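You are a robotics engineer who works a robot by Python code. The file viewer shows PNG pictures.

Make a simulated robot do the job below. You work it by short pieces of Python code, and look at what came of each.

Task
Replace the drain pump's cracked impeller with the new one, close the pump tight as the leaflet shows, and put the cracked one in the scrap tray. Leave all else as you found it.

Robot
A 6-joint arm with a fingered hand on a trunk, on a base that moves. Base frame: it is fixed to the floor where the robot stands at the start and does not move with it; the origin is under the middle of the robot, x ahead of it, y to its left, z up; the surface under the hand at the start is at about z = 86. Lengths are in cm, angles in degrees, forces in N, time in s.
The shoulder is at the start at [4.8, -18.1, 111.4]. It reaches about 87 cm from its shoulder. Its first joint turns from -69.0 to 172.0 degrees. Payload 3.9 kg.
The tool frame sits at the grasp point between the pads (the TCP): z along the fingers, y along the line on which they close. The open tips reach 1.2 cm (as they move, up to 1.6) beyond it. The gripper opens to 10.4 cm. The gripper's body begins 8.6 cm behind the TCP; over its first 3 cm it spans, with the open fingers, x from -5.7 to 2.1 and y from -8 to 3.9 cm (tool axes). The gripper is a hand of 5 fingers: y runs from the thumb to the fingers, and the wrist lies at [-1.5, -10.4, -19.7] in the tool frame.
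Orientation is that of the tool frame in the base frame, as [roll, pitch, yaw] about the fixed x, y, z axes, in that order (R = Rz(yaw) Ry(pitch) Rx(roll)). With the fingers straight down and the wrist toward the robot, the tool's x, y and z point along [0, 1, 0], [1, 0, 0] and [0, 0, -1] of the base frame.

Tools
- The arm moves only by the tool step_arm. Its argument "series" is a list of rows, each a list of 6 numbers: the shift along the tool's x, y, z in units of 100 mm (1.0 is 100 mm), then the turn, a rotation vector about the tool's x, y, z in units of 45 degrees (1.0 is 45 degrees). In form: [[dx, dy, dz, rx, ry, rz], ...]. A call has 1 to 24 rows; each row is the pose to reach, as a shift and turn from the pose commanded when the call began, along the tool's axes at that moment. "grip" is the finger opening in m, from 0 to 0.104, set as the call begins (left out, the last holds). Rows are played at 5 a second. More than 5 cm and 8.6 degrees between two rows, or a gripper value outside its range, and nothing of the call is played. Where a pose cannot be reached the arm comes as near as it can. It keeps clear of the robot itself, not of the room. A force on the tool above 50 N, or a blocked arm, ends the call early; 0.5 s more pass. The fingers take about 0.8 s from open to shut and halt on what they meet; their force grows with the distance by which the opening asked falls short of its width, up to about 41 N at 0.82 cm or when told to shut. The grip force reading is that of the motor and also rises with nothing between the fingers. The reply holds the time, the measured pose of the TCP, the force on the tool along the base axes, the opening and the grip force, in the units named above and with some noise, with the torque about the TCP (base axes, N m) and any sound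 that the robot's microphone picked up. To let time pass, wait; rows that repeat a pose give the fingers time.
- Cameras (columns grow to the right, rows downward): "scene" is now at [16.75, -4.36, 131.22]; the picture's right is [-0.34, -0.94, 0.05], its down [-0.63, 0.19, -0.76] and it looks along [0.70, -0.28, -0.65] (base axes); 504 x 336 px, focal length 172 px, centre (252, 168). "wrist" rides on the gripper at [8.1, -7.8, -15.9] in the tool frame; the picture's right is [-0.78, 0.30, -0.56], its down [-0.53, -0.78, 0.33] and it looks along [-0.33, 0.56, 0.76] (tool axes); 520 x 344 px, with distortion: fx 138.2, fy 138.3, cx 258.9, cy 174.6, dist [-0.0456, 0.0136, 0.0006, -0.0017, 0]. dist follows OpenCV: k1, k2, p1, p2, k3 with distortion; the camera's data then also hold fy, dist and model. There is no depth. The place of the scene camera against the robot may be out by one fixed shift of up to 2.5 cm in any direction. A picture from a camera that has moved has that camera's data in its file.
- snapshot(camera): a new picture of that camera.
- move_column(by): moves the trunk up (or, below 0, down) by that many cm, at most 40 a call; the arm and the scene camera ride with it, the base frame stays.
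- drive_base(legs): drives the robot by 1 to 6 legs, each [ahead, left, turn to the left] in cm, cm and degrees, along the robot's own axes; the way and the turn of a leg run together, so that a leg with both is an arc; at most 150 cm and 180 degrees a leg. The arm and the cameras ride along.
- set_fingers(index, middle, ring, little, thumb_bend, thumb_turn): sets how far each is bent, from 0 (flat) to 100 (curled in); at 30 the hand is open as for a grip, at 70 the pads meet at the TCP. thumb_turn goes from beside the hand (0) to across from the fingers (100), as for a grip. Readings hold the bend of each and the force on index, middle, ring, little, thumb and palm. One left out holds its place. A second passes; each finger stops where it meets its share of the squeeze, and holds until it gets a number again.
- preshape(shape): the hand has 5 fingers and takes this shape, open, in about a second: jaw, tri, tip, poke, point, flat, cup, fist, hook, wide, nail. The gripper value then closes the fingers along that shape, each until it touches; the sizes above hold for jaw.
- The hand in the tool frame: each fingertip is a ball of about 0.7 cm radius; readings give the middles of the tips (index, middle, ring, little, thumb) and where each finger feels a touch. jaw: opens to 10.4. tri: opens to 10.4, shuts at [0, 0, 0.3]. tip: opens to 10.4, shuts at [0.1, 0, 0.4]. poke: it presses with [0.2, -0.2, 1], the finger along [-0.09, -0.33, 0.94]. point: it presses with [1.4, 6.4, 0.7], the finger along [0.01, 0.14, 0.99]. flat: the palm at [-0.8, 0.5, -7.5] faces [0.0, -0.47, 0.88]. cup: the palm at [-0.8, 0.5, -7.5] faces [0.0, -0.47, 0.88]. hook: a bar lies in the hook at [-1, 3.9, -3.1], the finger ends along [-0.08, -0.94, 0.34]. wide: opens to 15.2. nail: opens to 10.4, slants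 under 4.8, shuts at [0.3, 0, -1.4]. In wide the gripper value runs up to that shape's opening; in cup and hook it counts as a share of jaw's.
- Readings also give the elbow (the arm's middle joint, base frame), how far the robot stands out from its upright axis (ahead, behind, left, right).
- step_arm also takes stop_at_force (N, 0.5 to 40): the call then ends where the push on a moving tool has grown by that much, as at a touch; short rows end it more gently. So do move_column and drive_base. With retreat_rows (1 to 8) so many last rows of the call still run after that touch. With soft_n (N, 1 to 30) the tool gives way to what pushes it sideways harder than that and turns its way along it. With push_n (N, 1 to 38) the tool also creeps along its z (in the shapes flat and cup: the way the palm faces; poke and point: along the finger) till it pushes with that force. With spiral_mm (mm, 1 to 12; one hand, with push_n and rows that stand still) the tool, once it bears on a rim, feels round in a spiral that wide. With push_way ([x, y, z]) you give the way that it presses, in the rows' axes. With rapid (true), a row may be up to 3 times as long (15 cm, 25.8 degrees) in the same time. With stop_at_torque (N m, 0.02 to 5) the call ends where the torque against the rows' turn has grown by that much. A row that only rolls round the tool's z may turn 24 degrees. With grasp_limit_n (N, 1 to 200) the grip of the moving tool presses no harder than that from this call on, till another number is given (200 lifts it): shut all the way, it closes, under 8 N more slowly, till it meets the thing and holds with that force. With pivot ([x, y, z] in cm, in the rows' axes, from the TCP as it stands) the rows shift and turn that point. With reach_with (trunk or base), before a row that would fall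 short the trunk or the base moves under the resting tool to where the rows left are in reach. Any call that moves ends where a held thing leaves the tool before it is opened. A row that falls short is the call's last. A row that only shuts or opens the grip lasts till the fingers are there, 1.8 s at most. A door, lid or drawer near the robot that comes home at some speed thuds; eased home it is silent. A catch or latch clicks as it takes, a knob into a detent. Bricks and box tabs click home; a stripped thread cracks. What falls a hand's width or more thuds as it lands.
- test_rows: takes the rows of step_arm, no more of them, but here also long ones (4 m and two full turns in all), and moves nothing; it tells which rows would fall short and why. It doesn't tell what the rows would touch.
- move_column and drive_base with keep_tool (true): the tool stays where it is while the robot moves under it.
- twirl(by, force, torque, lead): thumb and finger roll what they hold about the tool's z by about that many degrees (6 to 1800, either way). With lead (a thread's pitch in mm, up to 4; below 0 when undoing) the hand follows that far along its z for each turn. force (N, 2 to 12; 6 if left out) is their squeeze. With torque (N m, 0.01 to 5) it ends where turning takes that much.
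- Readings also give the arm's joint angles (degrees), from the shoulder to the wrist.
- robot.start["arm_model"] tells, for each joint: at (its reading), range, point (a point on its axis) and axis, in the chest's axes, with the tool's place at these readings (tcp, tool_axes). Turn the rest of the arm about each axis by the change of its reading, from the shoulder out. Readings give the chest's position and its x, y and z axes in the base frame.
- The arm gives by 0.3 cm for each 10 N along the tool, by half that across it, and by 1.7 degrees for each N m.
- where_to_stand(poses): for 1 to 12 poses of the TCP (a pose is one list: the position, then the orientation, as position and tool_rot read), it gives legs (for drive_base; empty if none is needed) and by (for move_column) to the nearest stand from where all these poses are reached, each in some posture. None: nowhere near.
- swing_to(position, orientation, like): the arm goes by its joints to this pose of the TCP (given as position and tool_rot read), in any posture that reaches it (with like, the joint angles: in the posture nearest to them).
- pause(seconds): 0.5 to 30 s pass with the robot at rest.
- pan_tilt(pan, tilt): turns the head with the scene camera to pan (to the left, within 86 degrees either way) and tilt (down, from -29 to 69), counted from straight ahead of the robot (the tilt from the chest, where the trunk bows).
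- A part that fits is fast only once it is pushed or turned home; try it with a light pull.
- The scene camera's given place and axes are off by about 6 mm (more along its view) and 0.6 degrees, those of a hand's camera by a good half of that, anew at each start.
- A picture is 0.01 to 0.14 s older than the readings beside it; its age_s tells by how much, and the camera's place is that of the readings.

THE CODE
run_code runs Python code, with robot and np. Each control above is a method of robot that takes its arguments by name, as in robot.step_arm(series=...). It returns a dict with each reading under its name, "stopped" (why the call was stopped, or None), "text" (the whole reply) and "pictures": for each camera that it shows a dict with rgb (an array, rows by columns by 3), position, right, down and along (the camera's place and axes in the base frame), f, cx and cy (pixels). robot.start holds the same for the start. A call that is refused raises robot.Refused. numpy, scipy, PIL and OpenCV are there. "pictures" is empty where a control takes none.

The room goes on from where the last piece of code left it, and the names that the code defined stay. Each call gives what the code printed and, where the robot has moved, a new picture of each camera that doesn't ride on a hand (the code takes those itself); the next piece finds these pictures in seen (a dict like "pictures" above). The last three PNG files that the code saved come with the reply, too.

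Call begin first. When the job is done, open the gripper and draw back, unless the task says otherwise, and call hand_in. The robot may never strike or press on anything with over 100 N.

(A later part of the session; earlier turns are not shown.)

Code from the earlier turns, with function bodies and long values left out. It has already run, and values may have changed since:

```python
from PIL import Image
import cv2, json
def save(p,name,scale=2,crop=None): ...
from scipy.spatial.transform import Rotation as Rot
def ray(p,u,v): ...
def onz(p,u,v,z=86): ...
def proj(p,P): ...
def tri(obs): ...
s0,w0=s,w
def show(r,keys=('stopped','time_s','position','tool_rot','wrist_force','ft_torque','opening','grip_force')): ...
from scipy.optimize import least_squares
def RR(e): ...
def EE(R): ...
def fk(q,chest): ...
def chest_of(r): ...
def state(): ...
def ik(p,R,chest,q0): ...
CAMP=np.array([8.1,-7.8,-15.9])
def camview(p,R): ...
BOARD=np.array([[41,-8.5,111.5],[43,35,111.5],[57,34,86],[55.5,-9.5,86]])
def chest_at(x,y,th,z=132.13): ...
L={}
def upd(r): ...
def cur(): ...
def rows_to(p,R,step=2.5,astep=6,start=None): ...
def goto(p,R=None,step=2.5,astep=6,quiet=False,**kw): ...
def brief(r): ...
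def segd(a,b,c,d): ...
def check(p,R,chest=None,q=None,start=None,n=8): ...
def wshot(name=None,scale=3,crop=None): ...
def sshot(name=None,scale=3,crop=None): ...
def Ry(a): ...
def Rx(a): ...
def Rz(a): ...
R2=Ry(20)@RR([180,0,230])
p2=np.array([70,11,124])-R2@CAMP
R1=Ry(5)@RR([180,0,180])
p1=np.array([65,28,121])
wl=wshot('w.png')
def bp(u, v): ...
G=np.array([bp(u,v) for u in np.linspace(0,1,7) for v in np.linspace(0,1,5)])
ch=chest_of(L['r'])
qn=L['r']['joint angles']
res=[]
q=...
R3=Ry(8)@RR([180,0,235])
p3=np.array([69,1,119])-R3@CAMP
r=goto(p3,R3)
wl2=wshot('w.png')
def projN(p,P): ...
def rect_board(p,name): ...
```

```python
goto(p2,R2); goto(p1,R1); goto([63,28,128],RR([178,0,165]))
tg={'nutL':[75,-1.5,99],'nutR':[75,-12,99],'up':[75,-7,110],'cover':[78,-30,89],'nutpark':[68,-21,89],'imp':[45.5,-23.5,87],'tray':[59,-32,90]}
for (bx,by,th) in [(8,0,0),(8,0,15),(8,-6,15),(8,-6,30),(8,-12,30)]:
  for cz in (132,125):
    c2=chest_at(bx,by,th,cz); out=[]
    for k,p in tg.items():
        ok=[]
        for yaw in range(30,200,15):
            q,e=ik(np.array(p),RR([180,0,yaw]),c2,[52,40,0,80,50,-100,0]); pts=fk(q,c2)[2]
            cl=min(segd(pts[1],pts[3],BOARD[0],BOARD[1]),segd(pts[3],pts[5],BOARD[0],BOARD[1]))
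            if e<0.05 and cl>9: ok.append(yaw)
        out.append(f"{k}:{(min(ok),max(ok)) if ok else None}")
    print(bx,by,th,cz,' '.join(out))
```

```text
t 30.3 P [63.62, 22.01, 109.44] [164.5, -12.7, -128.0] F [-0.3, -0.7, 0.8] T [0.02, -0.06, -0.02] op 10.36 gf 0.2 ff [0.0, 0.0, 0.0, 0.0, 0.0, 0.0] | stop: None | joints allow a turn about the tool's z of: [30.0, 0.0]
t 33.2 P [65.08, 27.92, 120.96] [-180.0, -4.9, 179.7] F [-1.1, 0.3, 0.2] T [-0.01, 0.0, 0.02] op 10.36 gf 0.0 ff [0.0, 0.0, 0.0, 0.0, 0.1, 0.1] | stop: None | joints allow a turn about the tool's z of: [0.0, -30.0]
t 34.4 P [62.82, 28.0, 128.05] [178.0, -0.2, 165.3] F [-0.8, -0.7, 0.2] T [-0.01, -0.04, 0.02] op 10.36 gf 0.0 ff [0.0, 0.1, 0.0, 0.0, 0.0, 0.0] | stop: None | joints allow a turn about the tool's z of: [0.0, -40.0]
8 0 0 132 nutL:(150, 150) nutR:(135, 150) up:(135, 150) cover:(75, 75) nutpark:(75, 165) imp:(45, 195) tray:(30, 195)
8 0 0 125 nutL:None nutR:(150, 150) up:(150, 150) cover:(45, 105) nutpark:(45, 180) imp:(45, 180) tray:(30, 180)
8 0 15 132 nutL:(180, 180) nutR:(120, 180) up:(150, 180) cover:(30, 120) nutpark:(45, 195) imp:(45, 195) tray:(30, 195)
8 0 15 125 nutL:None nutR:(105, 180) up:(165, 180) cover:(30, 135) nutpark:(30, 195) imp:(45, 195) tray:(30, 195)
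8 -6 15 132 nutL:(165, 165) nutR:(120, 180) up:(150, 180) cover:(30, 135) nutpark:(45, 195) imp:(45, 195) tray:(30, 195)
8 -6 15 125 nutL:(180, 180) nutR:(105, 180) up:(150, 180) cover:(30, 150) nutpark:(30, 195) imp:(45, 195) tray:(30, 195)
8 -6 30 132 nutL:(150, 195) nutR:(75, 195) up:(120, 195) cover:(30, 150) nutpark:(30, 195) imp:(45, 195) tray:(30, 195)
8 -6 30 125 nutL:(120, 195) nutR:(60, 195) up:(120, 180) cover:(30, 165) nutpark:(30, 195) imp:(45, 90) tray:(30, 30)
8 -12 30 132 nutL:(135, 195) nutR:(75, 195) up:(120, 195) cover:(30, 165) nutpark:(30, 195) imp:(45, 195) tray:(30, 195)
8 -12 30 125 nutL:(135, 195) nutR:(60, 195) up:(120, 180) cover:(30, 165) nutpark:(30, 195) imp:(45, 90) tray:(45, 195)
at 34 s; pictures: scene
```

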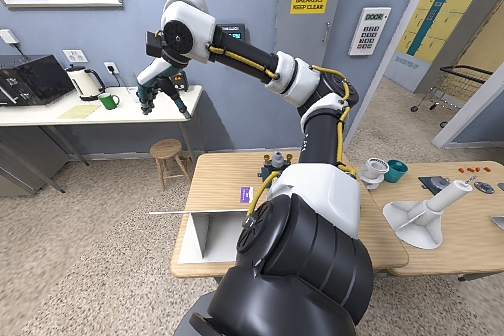

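```python
tg={'nutL':[75,-1.5,99],'nutLup':[75,-1.5,106],'nutR':[75,-12,99],'shaft':[75,-7,96],'cover':[78,-26,89],'imp':[45.5,-23.5,87]}
for (bx,by,th,cz) in [(9,-8,35,132),(9,-14,35,132),(9,-14,45,132),(9,-20,45,132),(9,-14,40,127)]:
    c2=chest_at(bx,by,th,cz); print(bx,by,th,cz)
    for k,p in tg.items():
        o=[]
        for yaw in range(60,200,20):
            q,e=ik(np.array(p),RR([180,0,yaw]),c2,[52,40,0,80,50,-100,0]); pts=fk(q,c2)[2]
            cl=min(segd(pts[1],pts[3],BOARD[0],BOARD[1]),segd(pts[3],pts[5],BOARD[0],BOARD[1]))
            o.append(f"{yaw}:"+(f"c{cl:.0f},e{q[3]:.0f},w{q[5]:.0f}" if e<.05 else 'X'))
        print('   ',k,' '.join(o))
```

```text
9 -8 35 132
    nutL 60:c3,e73,w-92 80:c4,e82,w-87 100:c6,e88,w-84 120:c9,e90,w-83 140:c12,e88,w-84 160:c13,e82,w-88 180:c12,e70,w-95
    nutLup 60:c1,e77,w-101 80:c3,e86,w-97 100:c6,e92,w-95 120:c9,e95,w-93 140:c12,e93,w-93 160:c13,e86,w-96 180:c13,e75,w-102
    nutR 60:c9,e88,w-96 80:c12,e95,w-91 100:c16,e99,w-85 120:c20,e100,w-80 140:c22,e96,w-78 160:c22,e88,w-83 180:c20,e76,w-94
    shaft 60:c6,e79,w-91 80:c8,e87,w-85 100:c11,e92,w-81 120:c15,e93,w-78 140:c17,e90,w-78 160:c18,e83,w-83 180:c16,e71,w-92
    cover 60:c21,e79,w-76 80:c24,e83,w-66 100:c26,e85,w-57 120:c27,e81,w-53 140:c27,e73,w-59 160:c24,e58,w-73 180:X
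    imp 60:c13,e130,w-81 80:c17,e133,w-69 100:c20,e134,w-56 120:c22,e129,w-37 140:X 160:X 180:X
9 -14 35 132
    nutL 60:c2,e61,w-89 80:c4,e72,w-84 100:c6,e79,w-81 120:c9,e82,w-81 140:c12,e81,w-83 160:c14,e75,w-86 180:c14,e63,w-92
    nutLup 60:c2,e66,w-97 80:c3,e76,w-93 100:c6,e83,w-91 120:c9,e87,w-91 140:c12,e85,w-92 160:c13,e79,w-95 180:c14,e68,w-100
    nutR 60:c9,e80,w-94 80:c12,e88,w-89 100:c15,e93,w-86 120:c19,e95,w-83 140:c22,e92,w-83 160:c23,e85,w-87 180:c22,e74,w-95
    shaft 60:c6,e69,w-88 80:c8,e78,w-83 100:c11,e85,w-79 120:c14,e87,w-78 140:c17,e85,w-80 160:c18,e78,w-84 180:c18,e66,w-91
    cover 60:c22,e75,w-78 80:c25,e81,w-70 100:c28,e84,w-63 120:c29,e82,w-59 140:c29,e76,w-63 160:c28,e63,w-73 180:c25,e39,w-86
    imp 60:c13,e126,w-79 80:c17,e130,w-71 100:c20,e134,w-65 120:c22,e136,w-57 140:c24,e135,w-45 160:c26,e133,w-33 180:c27,e131,w-29
9 -14 45 132
    nutL 60:c5,e73,w-97 80:c7,e83,w-91 100:c10,e90,w-86 120:c13,e93,w-83 140:c17,e92,w-81 160:c18,e87,w-83 180:c17,e76,w-90
    nutLup 60:c4,e77,w-105 80:c6,e87,w-100 100:c9,e94,w-96 120:c13,e97,w-93 140:c17,e96,w-91 160:c18,e91,w-91 180:c18,e81,w-97
    nutR 60:c13,e91,w-102 80:c16,e99,w-94 100:c20,e103,w-86 120:c24,e105,w-76 140:c28,e102,w-69 160:c27,e95,w-72 180:c26,e84,w-84
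    shaft 60:c9,e80,w-95 80:c12,e89,w-89 100:c15,e95,w-83 120:c19,e97,w-77 140:c22,e95,w-74 160:c23,e89,w-76 180:c21,e79,w-85
    cover 60:c25,e86,w-81 80:c29,e91,w-67 100:c30,e92,w-53 120:c31,e90,w-41 140:c31,e84,w-42 160:c30,e72,w-58 180:c27,e55,w-78
    imp 60:c13,e130,w-85 80:c17,e134,w-73 100:c20,e135,w-61 120:c22,e134,w-46 140:X 160:X 180:X
9 -20 45 132
    nutL 60:c5,e60,w-93 80:c7,e72,w-87 100:c10,e79,w-83 120:c13,e84,w-81 140:c16,e84,w-81 160:c18,e78,w-83 180:c18,e68,w-89
    nutLup 60:c5,e65,w-100 80:c6,e76,w-95 100:c9,e84,w-92 120:c12,e88,w-91 140:c16,e88,w-91 160:c18,e83,w-92 180:c18,e73,w-97
    nutR 60:c13,e81,w-99 80:c15,e90,w-93 100:c19,e96,w-88 120:c23,e99,w-82 140:c26,e97,w-78 160:c28,e91,w-80 180:c27,e81,w-88
    shaft 60:c9,e70,w-92 80:c11,e79,w-86 100:c14,e86,w-82 120:c18,e90,w-78 140:c21,e89,w-77 160:c23,e83,w-80 180:c22,e73,w-87
    cover 60:c25,e81,w-83 80:c28,e87,w-73 100:c32,e90,w-62 120:c34,e89,w-53 140:c34,e85,w-52 160:c33,e75,w-62 180:c31,e59,w-78
    imp 60:c13,e124,w-83 80:c17,e129,w-73 100:c20,e133,w-66 120:c22,e136,w-60 140:c24,e136,w-51 160:c26,e135,w-38 180:c27,e132,w-26
9 -14 40 127
    nutL 60:c5,e71,w-99 80:c7,e81,w-94 100:c9,e88,w-91 120:c12,e91,w-90 140:c15,e90,w-90 160:c16,e85,w-92 180:c15,e74,w-98
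    nutLup 60:c3,e73,w-106 80:c5,e83,w-102 100:c8,e90,w-100 120:c11,e93,w-99 140:c13,e92,w-99 160:c15,e87,w-100 180:c15,e76,w-105
    nutR 60:c12,e88,w-104 80:c15,e97,w-99 100:c18,e102,w-94 120:c22,e104,w-88 140:c25,e101,w-84 160:c24,e94,w-86 180:c23,e83,w-96
    shaft 60:c9,e79,w-98 80:c11,e88,w-93 100:c14,e94,w-89 120:c17,e96,w-86 140:c20,e95,w-85 160:c21,e88,w-87 180:c19,e78,w-95
    cover 60:c25,e88,w-88 80:c27,e93,w-77 100:c29,e95,w-64 120:c30,e93,w-55 140:c30,e87,w-56 160:c29,e76,w-69 180:c26,e60,w-86
    imp 60:c13,e136,w-90 80:c17,e141,w-81 100:X 120:X 140:X 160:X 180:X
at 34 s; pictures: none, as the robot has not moved
```

```python
def drive_to(x,y,th,**kw):
    bx,by,bt=L['r']['robot x, y, heading']
    d=Rz(-bt)@np.array([x-bx,y-by,0])
    r=upd(robot.drive_base(legs=[[float(d[0]),float(d[1]),0],[0,0,float(th-bt)]],**kw)); brief(r); print(r['robot x, y, heading']); return r
drive_to(8.3,-15,42)
robot.pan_tilt(pan=-40,tilt=45)
r=upd(robot.preshape(shape='tip')); print(r['text'])
def DOWN(yaw): return RR([180,0,yaw])
check([76,-14,112],DOWN(140),n=4)
```

```text
t 38.1 P [66.57, -18.31, 128.09] [178.1, -0.2, 146.6] F [0.5, -0.3, 0.0] T [-0.02, 0.02, 0.02] op 10.36 gf 0.0 ff [0.1, 0.0, 0.1, 0.0, 0.0, 0.1] | stop: None | 
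[8.84, -15.67, 41.9]
time_s: 40.3
position: [66.53, -18.32, 128.1]
tool_rot: [178.1, -0.2, 146.6]
wrist_force: [0.1, 0.5, -0.5]
ft_torque: [0.04, 0.0, 0.01]
opening: 10.34
grip_force: 0.0
shape: tip
bend: [31.0, 92.0, 93.0, 93.0, 30.0, 97.0]
finger forces: [0.0, 0.0, 0.0, 0.0, 0.1, 0.0]
fingertips: [[0.08, 5.8, 0.28], [-0.83, -0.24, -4.5], [-2.43, -0.69, -5.33], [-3.74, -0.81, -5.72], [-0.01, -5.9, 0.19]]
joint angles: [27.1, 90.7, 0.0, 119.5, 93.4, -75.6, 16.6]
elbow: [45.26, -51.65, 134.12]
trunk travel left (down, up): [-42.5, 3.2]
robot x, y, heading: [8.84, -15.67, 41.9]
stands out: [48.3, 30.8, 29.4, 58.3]
chest position: [6.48, -18.07, 132.16]
chest axes: [[0.7473, 0.6645, -0.0034], [-0.6644, 0.7473, 0.004], [0.0052, -0.0007, 1.0]]
head pan, tilt: [-40.0, 45.1]
[ 68.9 -17.2 124.1] [ 31.  72.   0. 116.  79. -88.  14.] err 0.0 elbow [ 48. -47. 125.] wrist [ 64. -27. 144.] clear 32
[ 71.3 -16.2 120. ] [ 31.  62.   0. 112.  68. -92.  10.] err 0.0 elbow [ 48. -44. 120.] wrist [ 66. -26. 140.] clear 32
[ 73.6 -15.1 116. ] [ 32.  53.   0. 106.  59. -93.   5.] err 0.0 elbow [ 48. -40. 117.] wrist [ 68. -24. 136.] clear 30
[ 76. -14. 112.] [ 33.  46.   0.  99.  51. -92.   0.] err 0.0 elbow [ 48. -37. 114.] wrist [ 70. -23. 132.] clear 27
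at 40 s; pictures: scene
```

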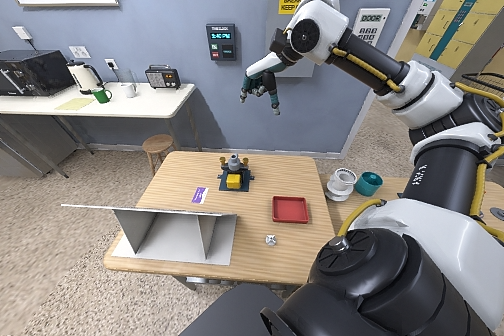

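```python
V=[]
def view(name=None,scale=3,crop=None,n=3):
    rs=[robot.snapshot(camera='wrist') for _ in range(n)]
    ps=[x['pictures']['wrist'] for x in rs]
    p=dict(ps[-1]); p['rgb']=np.mean([x['rgb'] for x in ps],axis=0).round().astype(np.uint8)
    for k in('position','right','down','along'): p[k]=np.mean([x[k] for x in ps],axis=0)
    if 'position' in rs[0]:
        p['tp']=np.mean([x['position'] for x in rs],axis=0); p['tR']=Rot.from_matrix([RR(x['tool_rot']) for x in rs]).mean().as_matrix()
    else: p['tp'],p['tR']=cur()
    V.append(p)
    if name: save(p,name,scale,crop)
    return p
goto([78,-14,108],DOWN(140)); robot.pause(seconds=0.5)
x=robot.snapshot(camera='wrist'); print(x.keys(),x['text'])
v=view('w1.png')
goto([82,-12,106],DOWN(110)); robot.pause(seconds=0.5); v=view('w2.png')
goto([78,-2,106],DOWN(175)); robot.pause(seconds=0.5); v=view('w3.png')
```

```text
t 43.4 P [78.07, -13.8, 107.83] [-179.9, -0.1, 139.9] F [-0.2, -0.7, 1.2] T [0.02, -0.02, -0.01] op 10.39 gf 0.0 ff [0.0, 0.0, 0.0, 0.1, 0.0, 0.0] | stop: None | joints allow a turn about the tool's z of: [110.0, -70.0]
dict_keys(['stopped', 'text', 'taken', 'pictures']) taken
t 45.5 P [81.98, -11.89, 106.1] [179.8, -0.2, 110.1] F [-0.4, -0.7, 0.0] T [-0.01, -0.02, -0.02] op 10.39 gf 0.1 ff [0.0, 0.0, 0.0, 0.1, 0.0, 0.1] | stop: None | joints allow a turn about the tool's z of: [100.0, -80.0]
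t 48.8 P [78.1, -2.04, 105.84] [-179.7, -0.1, 174.9] F [-0.2, 0.0, -0.4] T [-0.03, 0.0, 0.01] op 10.39 gf 0.1 ff [0.1, 0.0, 0.0, 0.1, 0.0, 0.0] | stop: None | joints allow a turn about the tool's z of: [150.0, -20.0]
at 49 s; pictures: scene, w1.png, w2.png, w3.png
```

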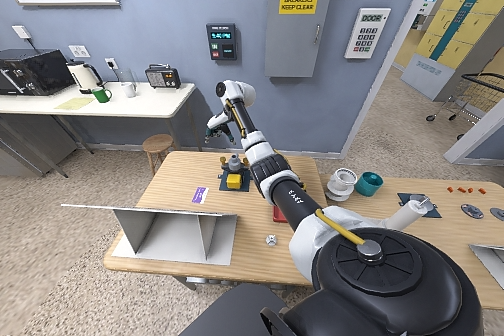

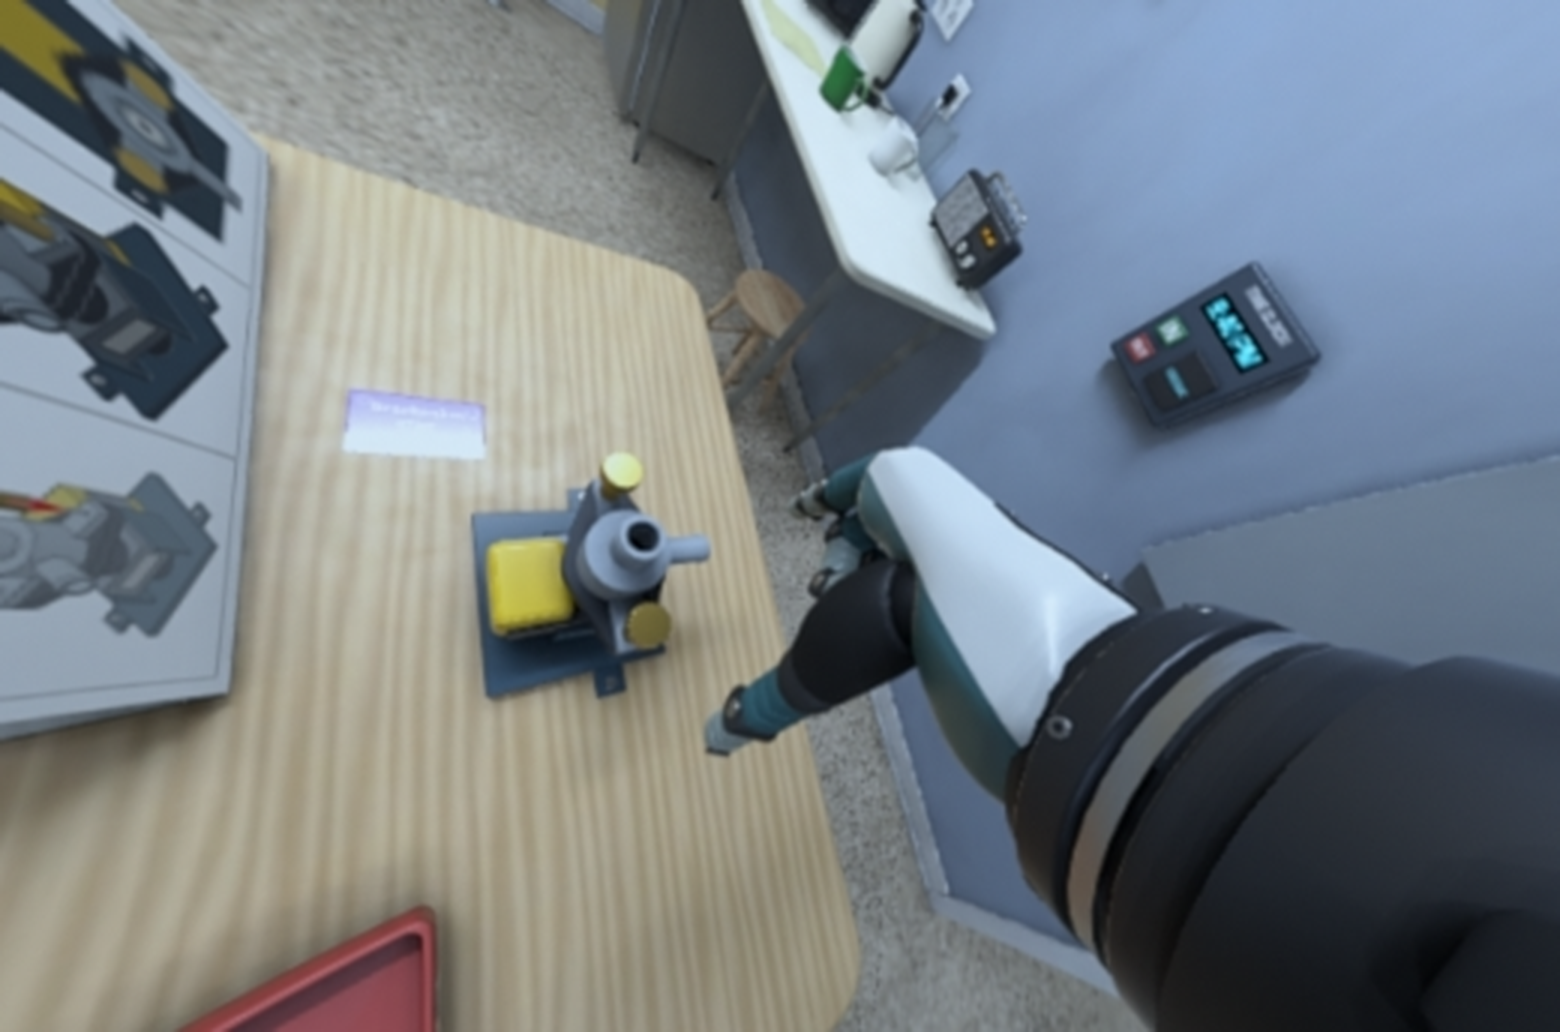

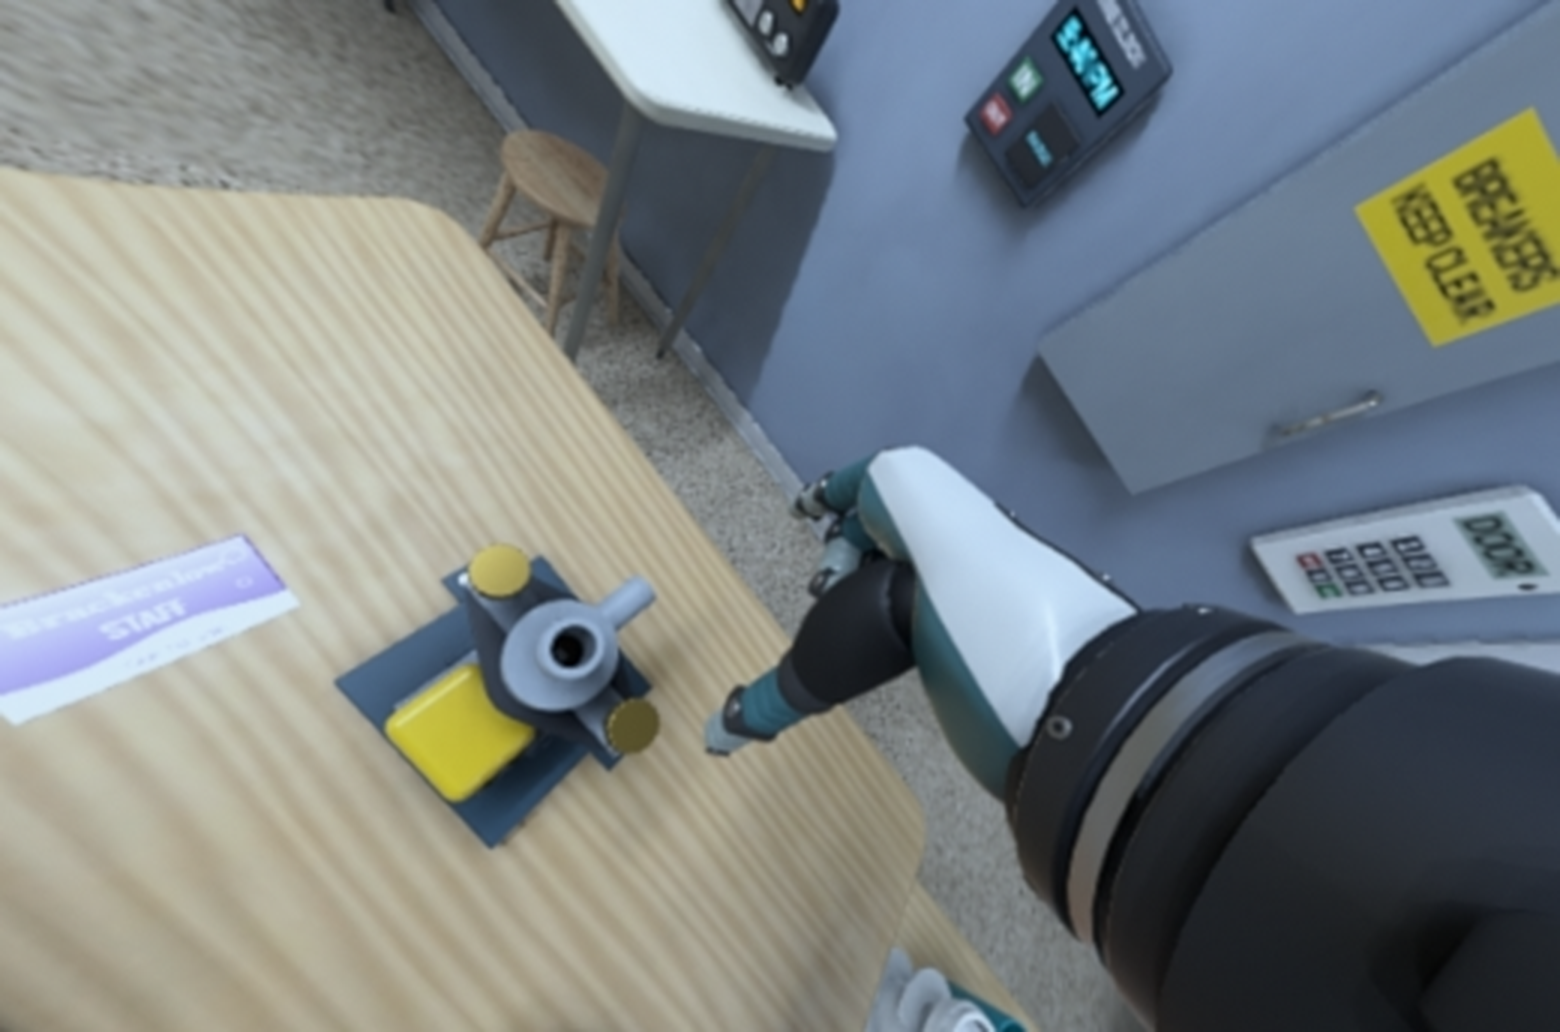

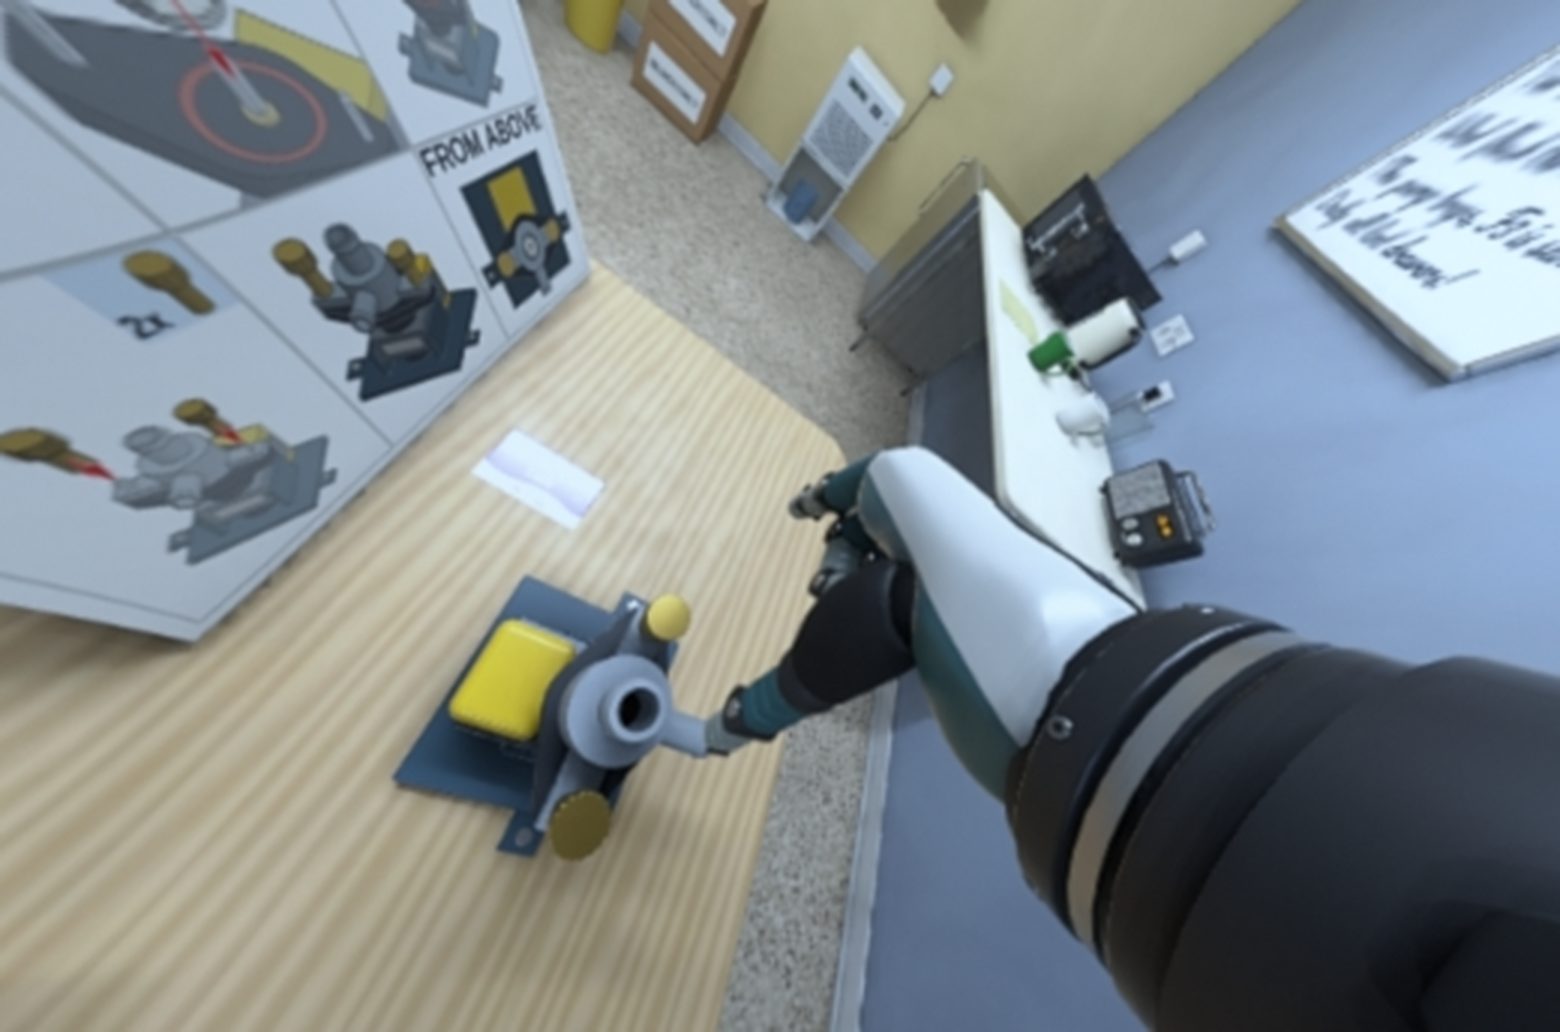

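```python
xs=[robot.snapshot(camera='wrist')['pictures']['wrist'] for _ in range(3)]
for x in xs: print(np.array2string(x['position'],precision=3),np.array2string(x['along'],precision=4))
poses=[([76,-4,108],Ry(-15)@DOWN(160)),([80,-8,108],Ry(-25)@DOWN(140)),([80,-14,108],Rx(-15)@Ry(-15)@DOWN(125)),([76,-16,108],Rx(-20)@DOWN(125)),([74,-14,114],DOWN(125)),([74,-8,108],Ry(12)@DOWN(140)),([74,-2,108],Rx(15)@DOWN(150)),([74,-10,106],Rx(15)@DOWN(125)),([78,-20,106],DOWN(100))]
st=cur();q=L['r']['joint angles']
for p,R in poses:
    q=check(p,R,q=q,start=st,n=1); st=(np.array(p,float),R)
```

```text
[ 69.3   -9.12 121.87] [ 0.3807  0.5192 -0.7651]
[ 69.3   -9.12 121.87] [ 0.3807  0.5192 -0.7651]
[ 69.3   -9.12 121.87] [ 0.3807  0.5192 -0.7651]
[ 76.  -4. 108.] [ 34.  27.   0.  96.  36. -86. -27.] err 0.0 elbow [ 46. -27. 110.] wrist [ 69. -14. 126.] clear 18
[ 80.  -8. 108.] [ 26.  30.   0. 100.  21. -69. -11.] err 0.0 elbow [ 43. -31. 108.] wrist [ 67. -17. 124.] clear 21
[ 80. -14. 108.] [ 31.  29.   0.  96.   9. -86.  -5.] err 0.0 elbow [ 45. -29. 109.] wrist [ 67. -17. 126.] clear 20
[ 76. -16. 108.] [  35.   28.    0.   95.   12. -104.   -5.] err 0.0 elbow [ 46. -28. 110.] wrist [ 68. -16. 129.] clear 19
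[ 74. -14. 114.] [ 30.  45.   0. 109.  41. -98.  18.] err 0.0 elbow [ 48. -36. 113.] wrist [ 66. -21. 134.] clear 27
[ 74.  -8. 108.] [  39.   32.    0.   89.   44. -100.   -1.] err 0.0 elbow [ 48. -28. 113.] wrist [ 73. -17. 128.] clear 21
[ 74.  -2. 108.] [ 31.  33.   0.  96.  52. -78.  -8.] err 0.0 elbow [ 46. -31. 110.] wrist [ 70. -17. 125.] clear 22
[ 74. -10. 106.] [ 16.  45.   0. 107.  44. -70.  24.] err 0.0 elbow [ 44. -40. 111.] wrist [ 66. -22. 123.] clear 27
[ 78. -20. 106.] [ 20.  45.   0. 101.  26. -88.  35.] err 0.0 elbow [ 45. -39. 111.] wrist [ 68. -23. 126.] clear 28
at 49 s; pictures: none, as the robot has not moved
```

```python
for p,R in poses:
    r=goto(p,R,quiet=True)
    if r['stopped']: brief(r); break
    r=upd(robot.pause(seconds=0.6)); v=view()
    C=np.array([v['right'],v['down'],v['along']]).T
    print(r['position'],np.array2string(v['tR'].T@(v['position']-v['tp']),precision=3),np.array2string(Rot.from_matrix(v['tR'].T@C).as_rotvec(degrees=True),precision=2),r['robot x, y, heading'],r['chest position'])
def sheet(vs,name,cols=3,scale=1):
    ims=[v['rgb'] for v in vs]
    while len(ims)%cols: ims.append(np.zeros_like(ims[0]))
    a=np.vstack([np.hstack(ims[i:i+cols]) for i in range(0,len(ims),cols)])
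    im=Image.fromarray(a); im.resize((int(im.width*scale),int(im.height*scale)),Image.LANCZOS).save(name)
sheet(V,'sheet.png')
```

```text
[75.98, -4.18, 108.02] [  8.143  -7.924 -15.992] [-38.71  38.26 143.58] [8.84, -15.67, 41.9] [6.64, -17.85, 132.28]
[79.93, -7.81, 108.28] [  7.966  -8.121 -15.668] [-38.49  38.42 143.61] [8.84, -15.67, 41.9] [6.64, -17.88, 132.28]
[80.01, -14.01, 107.89] [  7.983  -7.924 -15.908] [-38.57  38.35 143.63] [8.84, -15.67, 41.9] [6.65, -17.87, 132.28]
[75.92, -16.03, 107.96] [  8.052  -7.849 -15.807] [-38.76  38.43 143.54] [8.84, -15.67, 41.9] [6.59, -17.84, 132.21]
[74.0, -14.06, 114.0] [  7.941  -8.008 -15.808] [-38.57  38.53 143.65] [8.84, -15.67, 41.9] [6.57, -17.89, 132.2]
[74.09, -7.95, 108.05] [  7.937  -7.761 -15.808] [-38.54  38.39 143.75] [8.84, -15.67, 41.9] [6.62, -17.77, 132.11]
[74.03, -2.1, 107.98] [  8.056  -7.952 -15.708] [-38.68  38.48 143.46] [8.84, -15.67, 41.9] [6.6, -17.78, 132.11]
[73.97, -10.1, 105.88] [  8.033  -7.837 -15.871] [-38.66  38.64 143.64] [8.84, -15.67, 41.9] [6.57, -18.0, 132.25]
[77.94, -19.94, 106.17] [  7.986  -7.691 -15.882] [-38.41  38.57 143.55] [8.84, -15.67, 41.9] [6.6, -18.01, 132.25]
at 66 s; pictures: scene, sheet.png
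```

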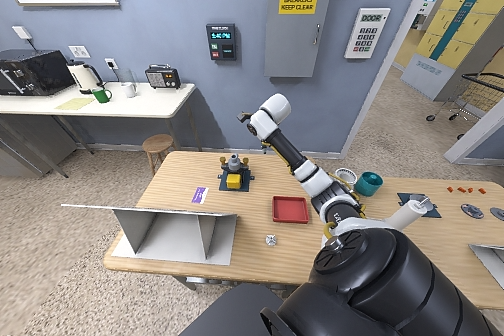

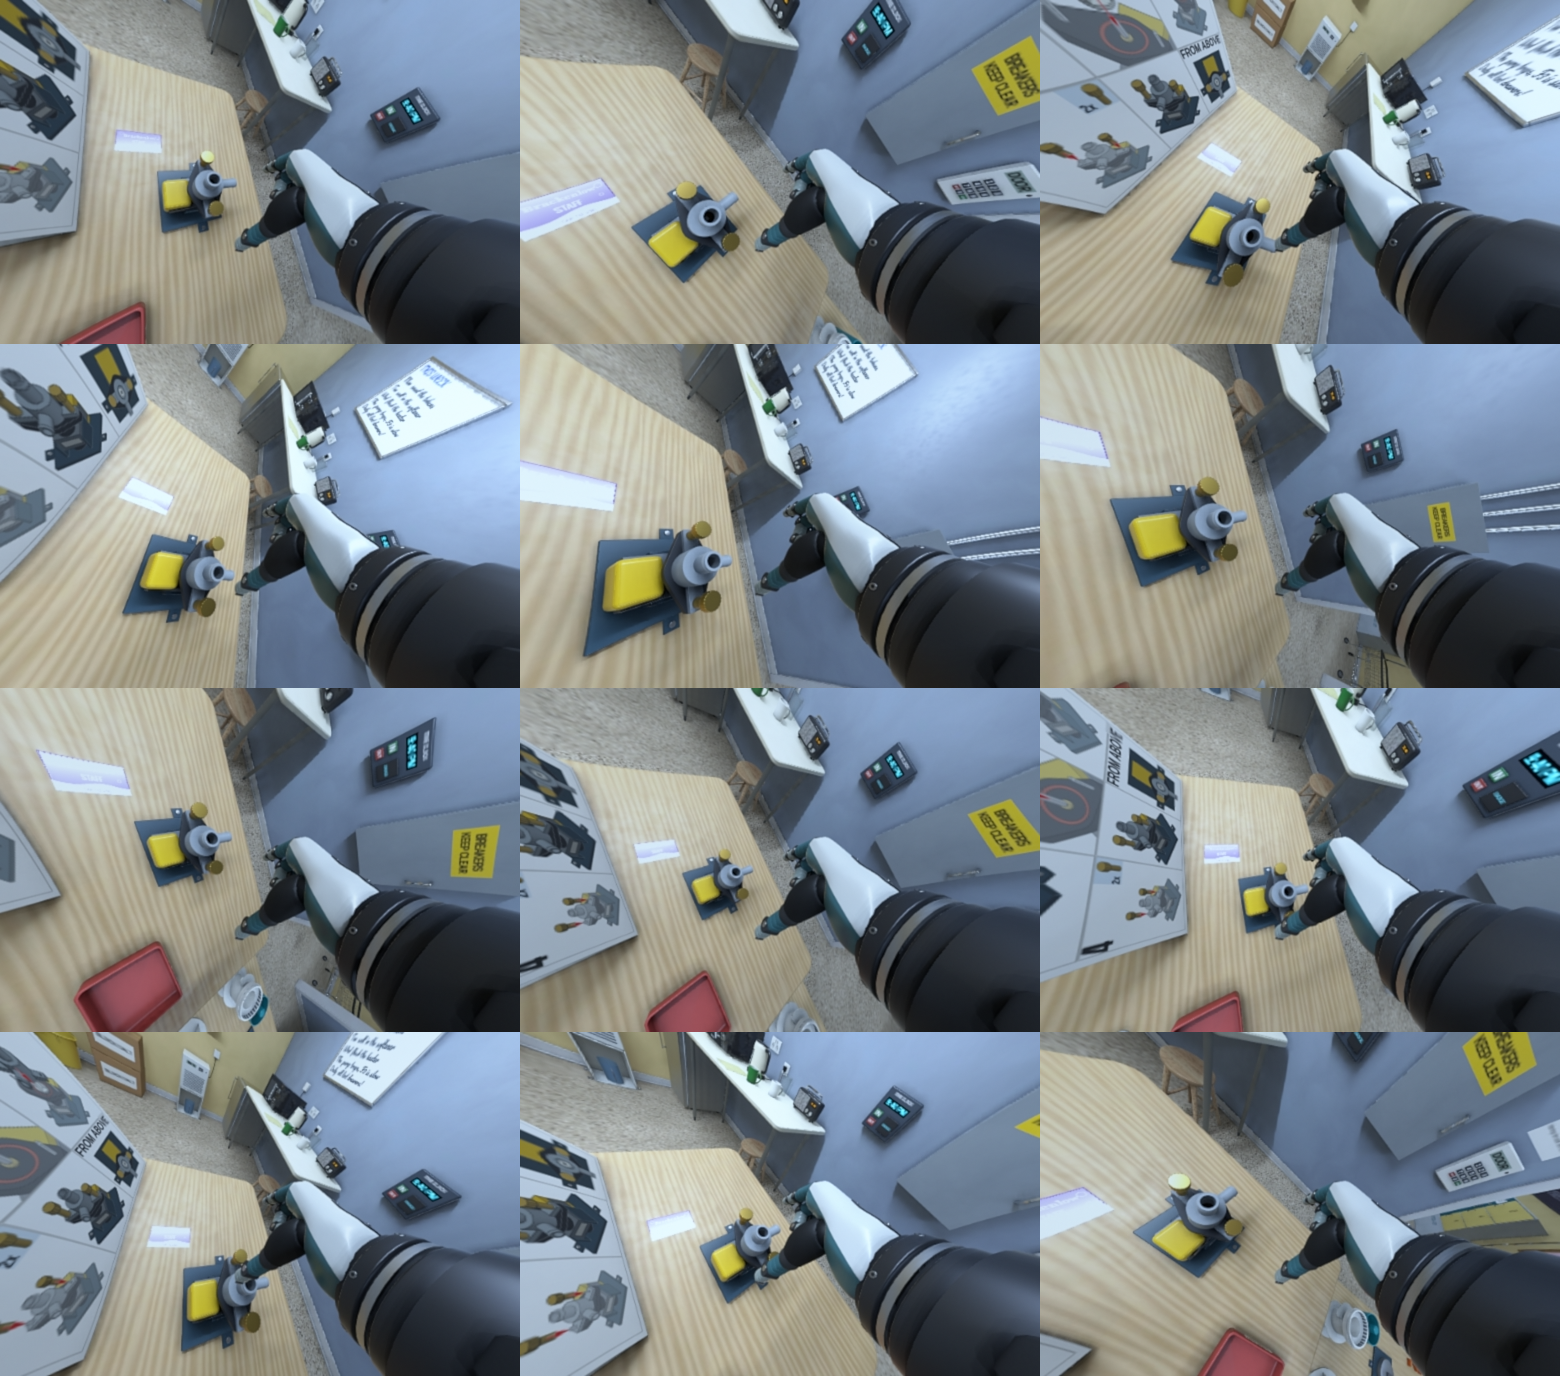

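```python
ps=[];Rs=[]
for i in range(40):
    r=upd(robot.pause(seconds=0.5)); ps.append(r['position']);Rs.append(RR(r['tool_rot']))
v=wshot()
def camR(v):
    C=np.array([v['right'],v['down'],v['along']]).T; U,_,Vt=np.linalg.svd(C); return U@Vt
pm=np.mean(ps,0);Rm=Rot.from_matrix(Rs).mean().as_matrix();print(np.std(ps,0))
CAMP=Rm.T@(v['position']-pm);CAMR=Rm.T@camR(v)
print(np.array2string(CAMP,precision=3),np.array2string(Rot.from_matrix(CAMR).as_rotvec(degrees=True),precision=3))
def tcp_of(v):
    R=camR(v)@CAMR.T; return v['position']-R@CAMP,R
# features on locally rectified (gravity aligned) views
sift=cv2.SIFT_create(contrastThreshold=0.01)
mask=np.full((344,520),255,np.uint8)
cv2.fillPoly(mask,[np.array([[258,165],[300,142],[385,195],[520,210],[520,344],[370,344],[325,270],[300,232],[232,258],[228,236],[265,200]])],0)
def virt(v,Rv,f=260,n=700):
    X,Y=np.meshgrid((np.arange(n)-n/2)/f,(np.arange(n)-n/2)/f)
    D=np.stack([X,Y,np.ones_like(X)],-1)@Rv.T
    mx,my=projN(v,v['position']+D); bad=(D@v['along'])/np.linalg.norm(D,axis=-1)<0.35
    mx[bad]=-10
    g=cv2.remap(cv2.cvtColor(v['rgb'],cv2.COLOR_RGB2GRAY),mx,my,cv2.INTER_CUBIC)
    m=cv2.erode(cv2.remap(mask,mx,my,cv2.INTER_NEAREST),np.ones((15,15)))
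    k,d=sift.detectAndCompute(g,m)
    if d is None: return np.zeros((0,2)),np.zeros((0,128),np.float32)
    xy=np.array([a.pt for a in k])-0.25
    Dk=np.c_[(xy-n/2)/f,np.ones(len(xy))]@Rv.T
    return np.array(projN(v,v['position']+Dk)).T.astype(float),d
def look(a):
    a=np.array(a,float)/np.linalg.norm(a);x=np.cross(a,[0,0,1.]) if abs(a[2])<.99 else np.array([1.,0,0]);x/=np.linalg.norm(x);return np.array([x,np.cross(a,x),a]).T
FE=[[virt(v,look(a)) for v in V] for a in ([0,0,-1],[1,0.3,-0.1],[-0.7,0.5,-0.6])]
def rays(v,uv):
    K=np.array([[v['f'],0,v['cx']],[0,v['fy'],v['cy']],[0,0,1]])
    xy=cv2.undistortPointsIter(np.array(uv,float).reshape(-1,1,2),K,np.array(v['dist']),None,None,(3,100,1e-9))[:,0]
    d=np.c_[xy,np.ones(len(xy))];return d/np.linalg.norm(d,axis=1)[:,None]
bf=cv2.BFMatcher();M=[]
for F in FE:
  for i in range(len(V)):
    for j in range(i+1,len(V)):
        if len(F[i][0])<3 or len(F[j][0])<3: continue
        mm=[a for a,b in bf.knnMatch(F[i][1],F[j][1],k=2) if a.distance<0.7*b.distance]
        if not mm: continue
        di=rays(V[i],[F[i][0][a.queryIdx] for a in mm]);dj=rays(V[j],[F[j][0][a.trainIdx] for a in mm])
        M.append((i,j,di,dj))
TP=[tcp_of(v) for v in V]
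def epi(x,M):
    cp=CAMP+x[:3];cR=CAMR@Rot.from_rotvec(x[3:6],degrees=True).as_matrix();out=[]
    for i,j,di,dj in M:
        oi=TP[i][0]+TP[i][1]@cp;oj=TP[j][0]+TP[j][1]@cp;a=di@(TP[i][1]@cR).T;b=dj@(TP[j][1]@cR).T;t=oj-oi;t/=np.linalg.norm(t)
        na=np.cross(t,a);nb=np.cross(t,b)
        out.append((na*b).sum(1)/np.sqrt((na**2).sum(1)+(nb**2).sum(1))*138)
    return np.concatenate(out)
e=epi(np.zeros(6),M);print(len(e),np.median(abs(e)),(abs(e)<3).sum())
sol=least_squares(lambda x:np.r_[epi(x,M),x[:3]*.3,x[3:]*.3],np.zeros(6),loss='cauchy',f_scale=0.3)
e=epi(sol.x,M);print(np.array2string(sol.x,precision=3),np.median(abs(e)),(abs(e)<.5).sum())
print(np.array2string(np.sqrt(np.diag(np.linalg.inv(sol.jac.T@sol.jac)))*0.2,precision=3))
```

```text
[0. 0. 0.]
[  7.986  -7.691 -15.882] [-38.41   38.57  143.538]
18926 0.2021286107200961 17131
[ 0.033 -0.386 -0.154  0.01   0.137  0.234] 0.1532284331775524 15601
[0.006 0.006 0.007 0.007 0.006 0.007]
at 86 s; pictures: scene
```

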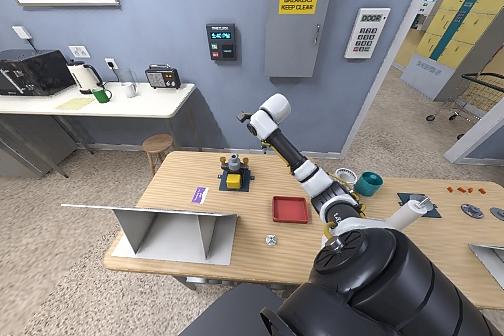

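```python
DP=sol.x[:3].copy();DR=Rot.from_rotvec(sol.x[3:],degrees=True).as_matrix()
PAIRS=[(v['tp'],v['tR'],v['position'].copy(),camR(v)) for v in V]+[(np.array(robot.start['position']),RR(robot.start['tool_rot']),w0['position'],camR(w0))]
def remount():
    global CAMP,CAMR
    CAMR=Rot.from_matrix([a[1].T@a[3] for a in PAIRS]).mean().as_matrix()
    A=np.array([CAMR@a[3].T@(a[2]-a[0]) for a in PAIRS]);CAMP=A.mean(0)
    print('mount',np.array2string(CAMP,precision=3),np.array2string(A.std(0)/np.sqrt(len(A)),precision=3),len(A))
remount()
def fix(v):
    if v.get('fixed'): return v
    tp,tR=tcp_of(v); C=camR(v)@DR
    v.update(raw=(v['position'].copy(),camR(v)),position=v['position']+tR@DP,right=C[:,0],down=C[:,1],along=C[:,2],tp=tp,tR=tR,fixed=True); return v
for v in V: fix(v)
def sync():
    v=wshot(); p,R=tcp_of(v); r=L['r']
    if L.get('paired') is not r and np.linalg.norm(p-r['position'])<0.5:
        PAIRS.append((np.array(r['position']),RR(r['tool_rot']),v['position'].copy(),camR(v))); L['paired']=r
    return p,R
cur=sync
def view(name=None,scale=3,crop=None,n=3):
    ps=[robot.snapshot(camera='wrist')['pictures']['wrist'] for _ in range(n)]
    p=dict(ps[-1]); p['rgb']=np.mean([x['rgb'] for x in ps],axis=0).round().astype(np.uint8)
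    fix(p);V.append(p)
    if name: save(p,name,scale,crop)
    return p
for n,obs in {'L':[(0,621,470),(1,499,568),(2,669,615)],'R':[(0,648,625),(1,633,725),(2,581,824)],'inlet':[(0,643,537),(1,570,647),(2,637,709)],'c1':[(0,473,514),(1,336,682),(2,528,576)],'c2':[(0,488,697),(1,492,847),(2,395,778)],'card':[(0,485,459),(1,298,604),(2,572,530)]}.items():
    print(n,tri([(V[i],u/3-1/3,v_/3-1/3) for i,u,v_ in obs]))
def ortho(v,c,half,px=30,grid=1,marks=()):
    n=int(2*half*px); t=(np.arange(n)+.5)/px-half
    P=np.zeros((n,n,3));P[...,0]=c[0]-t[:,None];P[...,1]=c[1]-t[None,:];P[...,2]=c[2]
    mx,my=projN(v,P);im=cv2.remap(v['rgb'],mx,my,cv2.INTER_CUBIC)
    for (x,y,rad) in marks:
        q=(int(((c[1]-y+half)*px-.5)*16),int(((c[0]-x+half)*px-.5)*16))
        cv2.circle(im,q,int(rad*px*16),(255,0,0),1,cv2.LINE_AA,4); cv2.circle(im,q,16,(255,0,0),-1,cv2.LINE_AA,4)
    return im
def tile(ims,name,cols):
    ims=list(ims)
    while len(ims)%cols: ims.append(np.zeros_like(ims[0]))
    Image.fromarray(np.vstack([np.hstack(ims[i:i+cols]) for i in range(0,len(ims),cols)])).save(name)
```

```text
mount [  8.02   -7.904 -15.842] [0.022 0.032 0.025] 13
L (array([75.84, -2.68, 97.9 ]), array([0.05, 0.07, 0.1 ]))
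R (array([ 75.36, -13.24,  98.08]), array([0.04, 0.09, 0.12]))
inlet (array([75.51, -8.05, 99.77]), array([0.14, 0.17, 0.06]))
c1 (array([67.61, -1.03, 87.11]), array([0.07, 0.11, 0.16]))
c2 (array([ 66.97, -14.64,  86.22]), array([0.11, 0.15, 0.1 ]))
card (array([68.8 ,  4.04, 86.45]), array([0.12, 0.12, 0.  ]))
at 86 s; pictures: none, as the robot has not moved
```

```python
tile([ortho(v,[75.84,-2.68,98],2.5,52,marks=[(75.84,-2.68,1.1)]) for v in V[:12]]+[ortho(v,[75.36,-13.24,98],2.5,52,marks=[(75.36,-13.24,1.1)]) for v in V[:12]]+[ortho(v,[75.6,-7.97,99.7],2.5,52,marks=[(75.6,-7.97,1.15)]) for v in V[:12]],'t.png',6)
save(V[4],'z1.png',9,(120,160,240,310))
```

```text
at 86 s; pictures: t.png, z1.png
```

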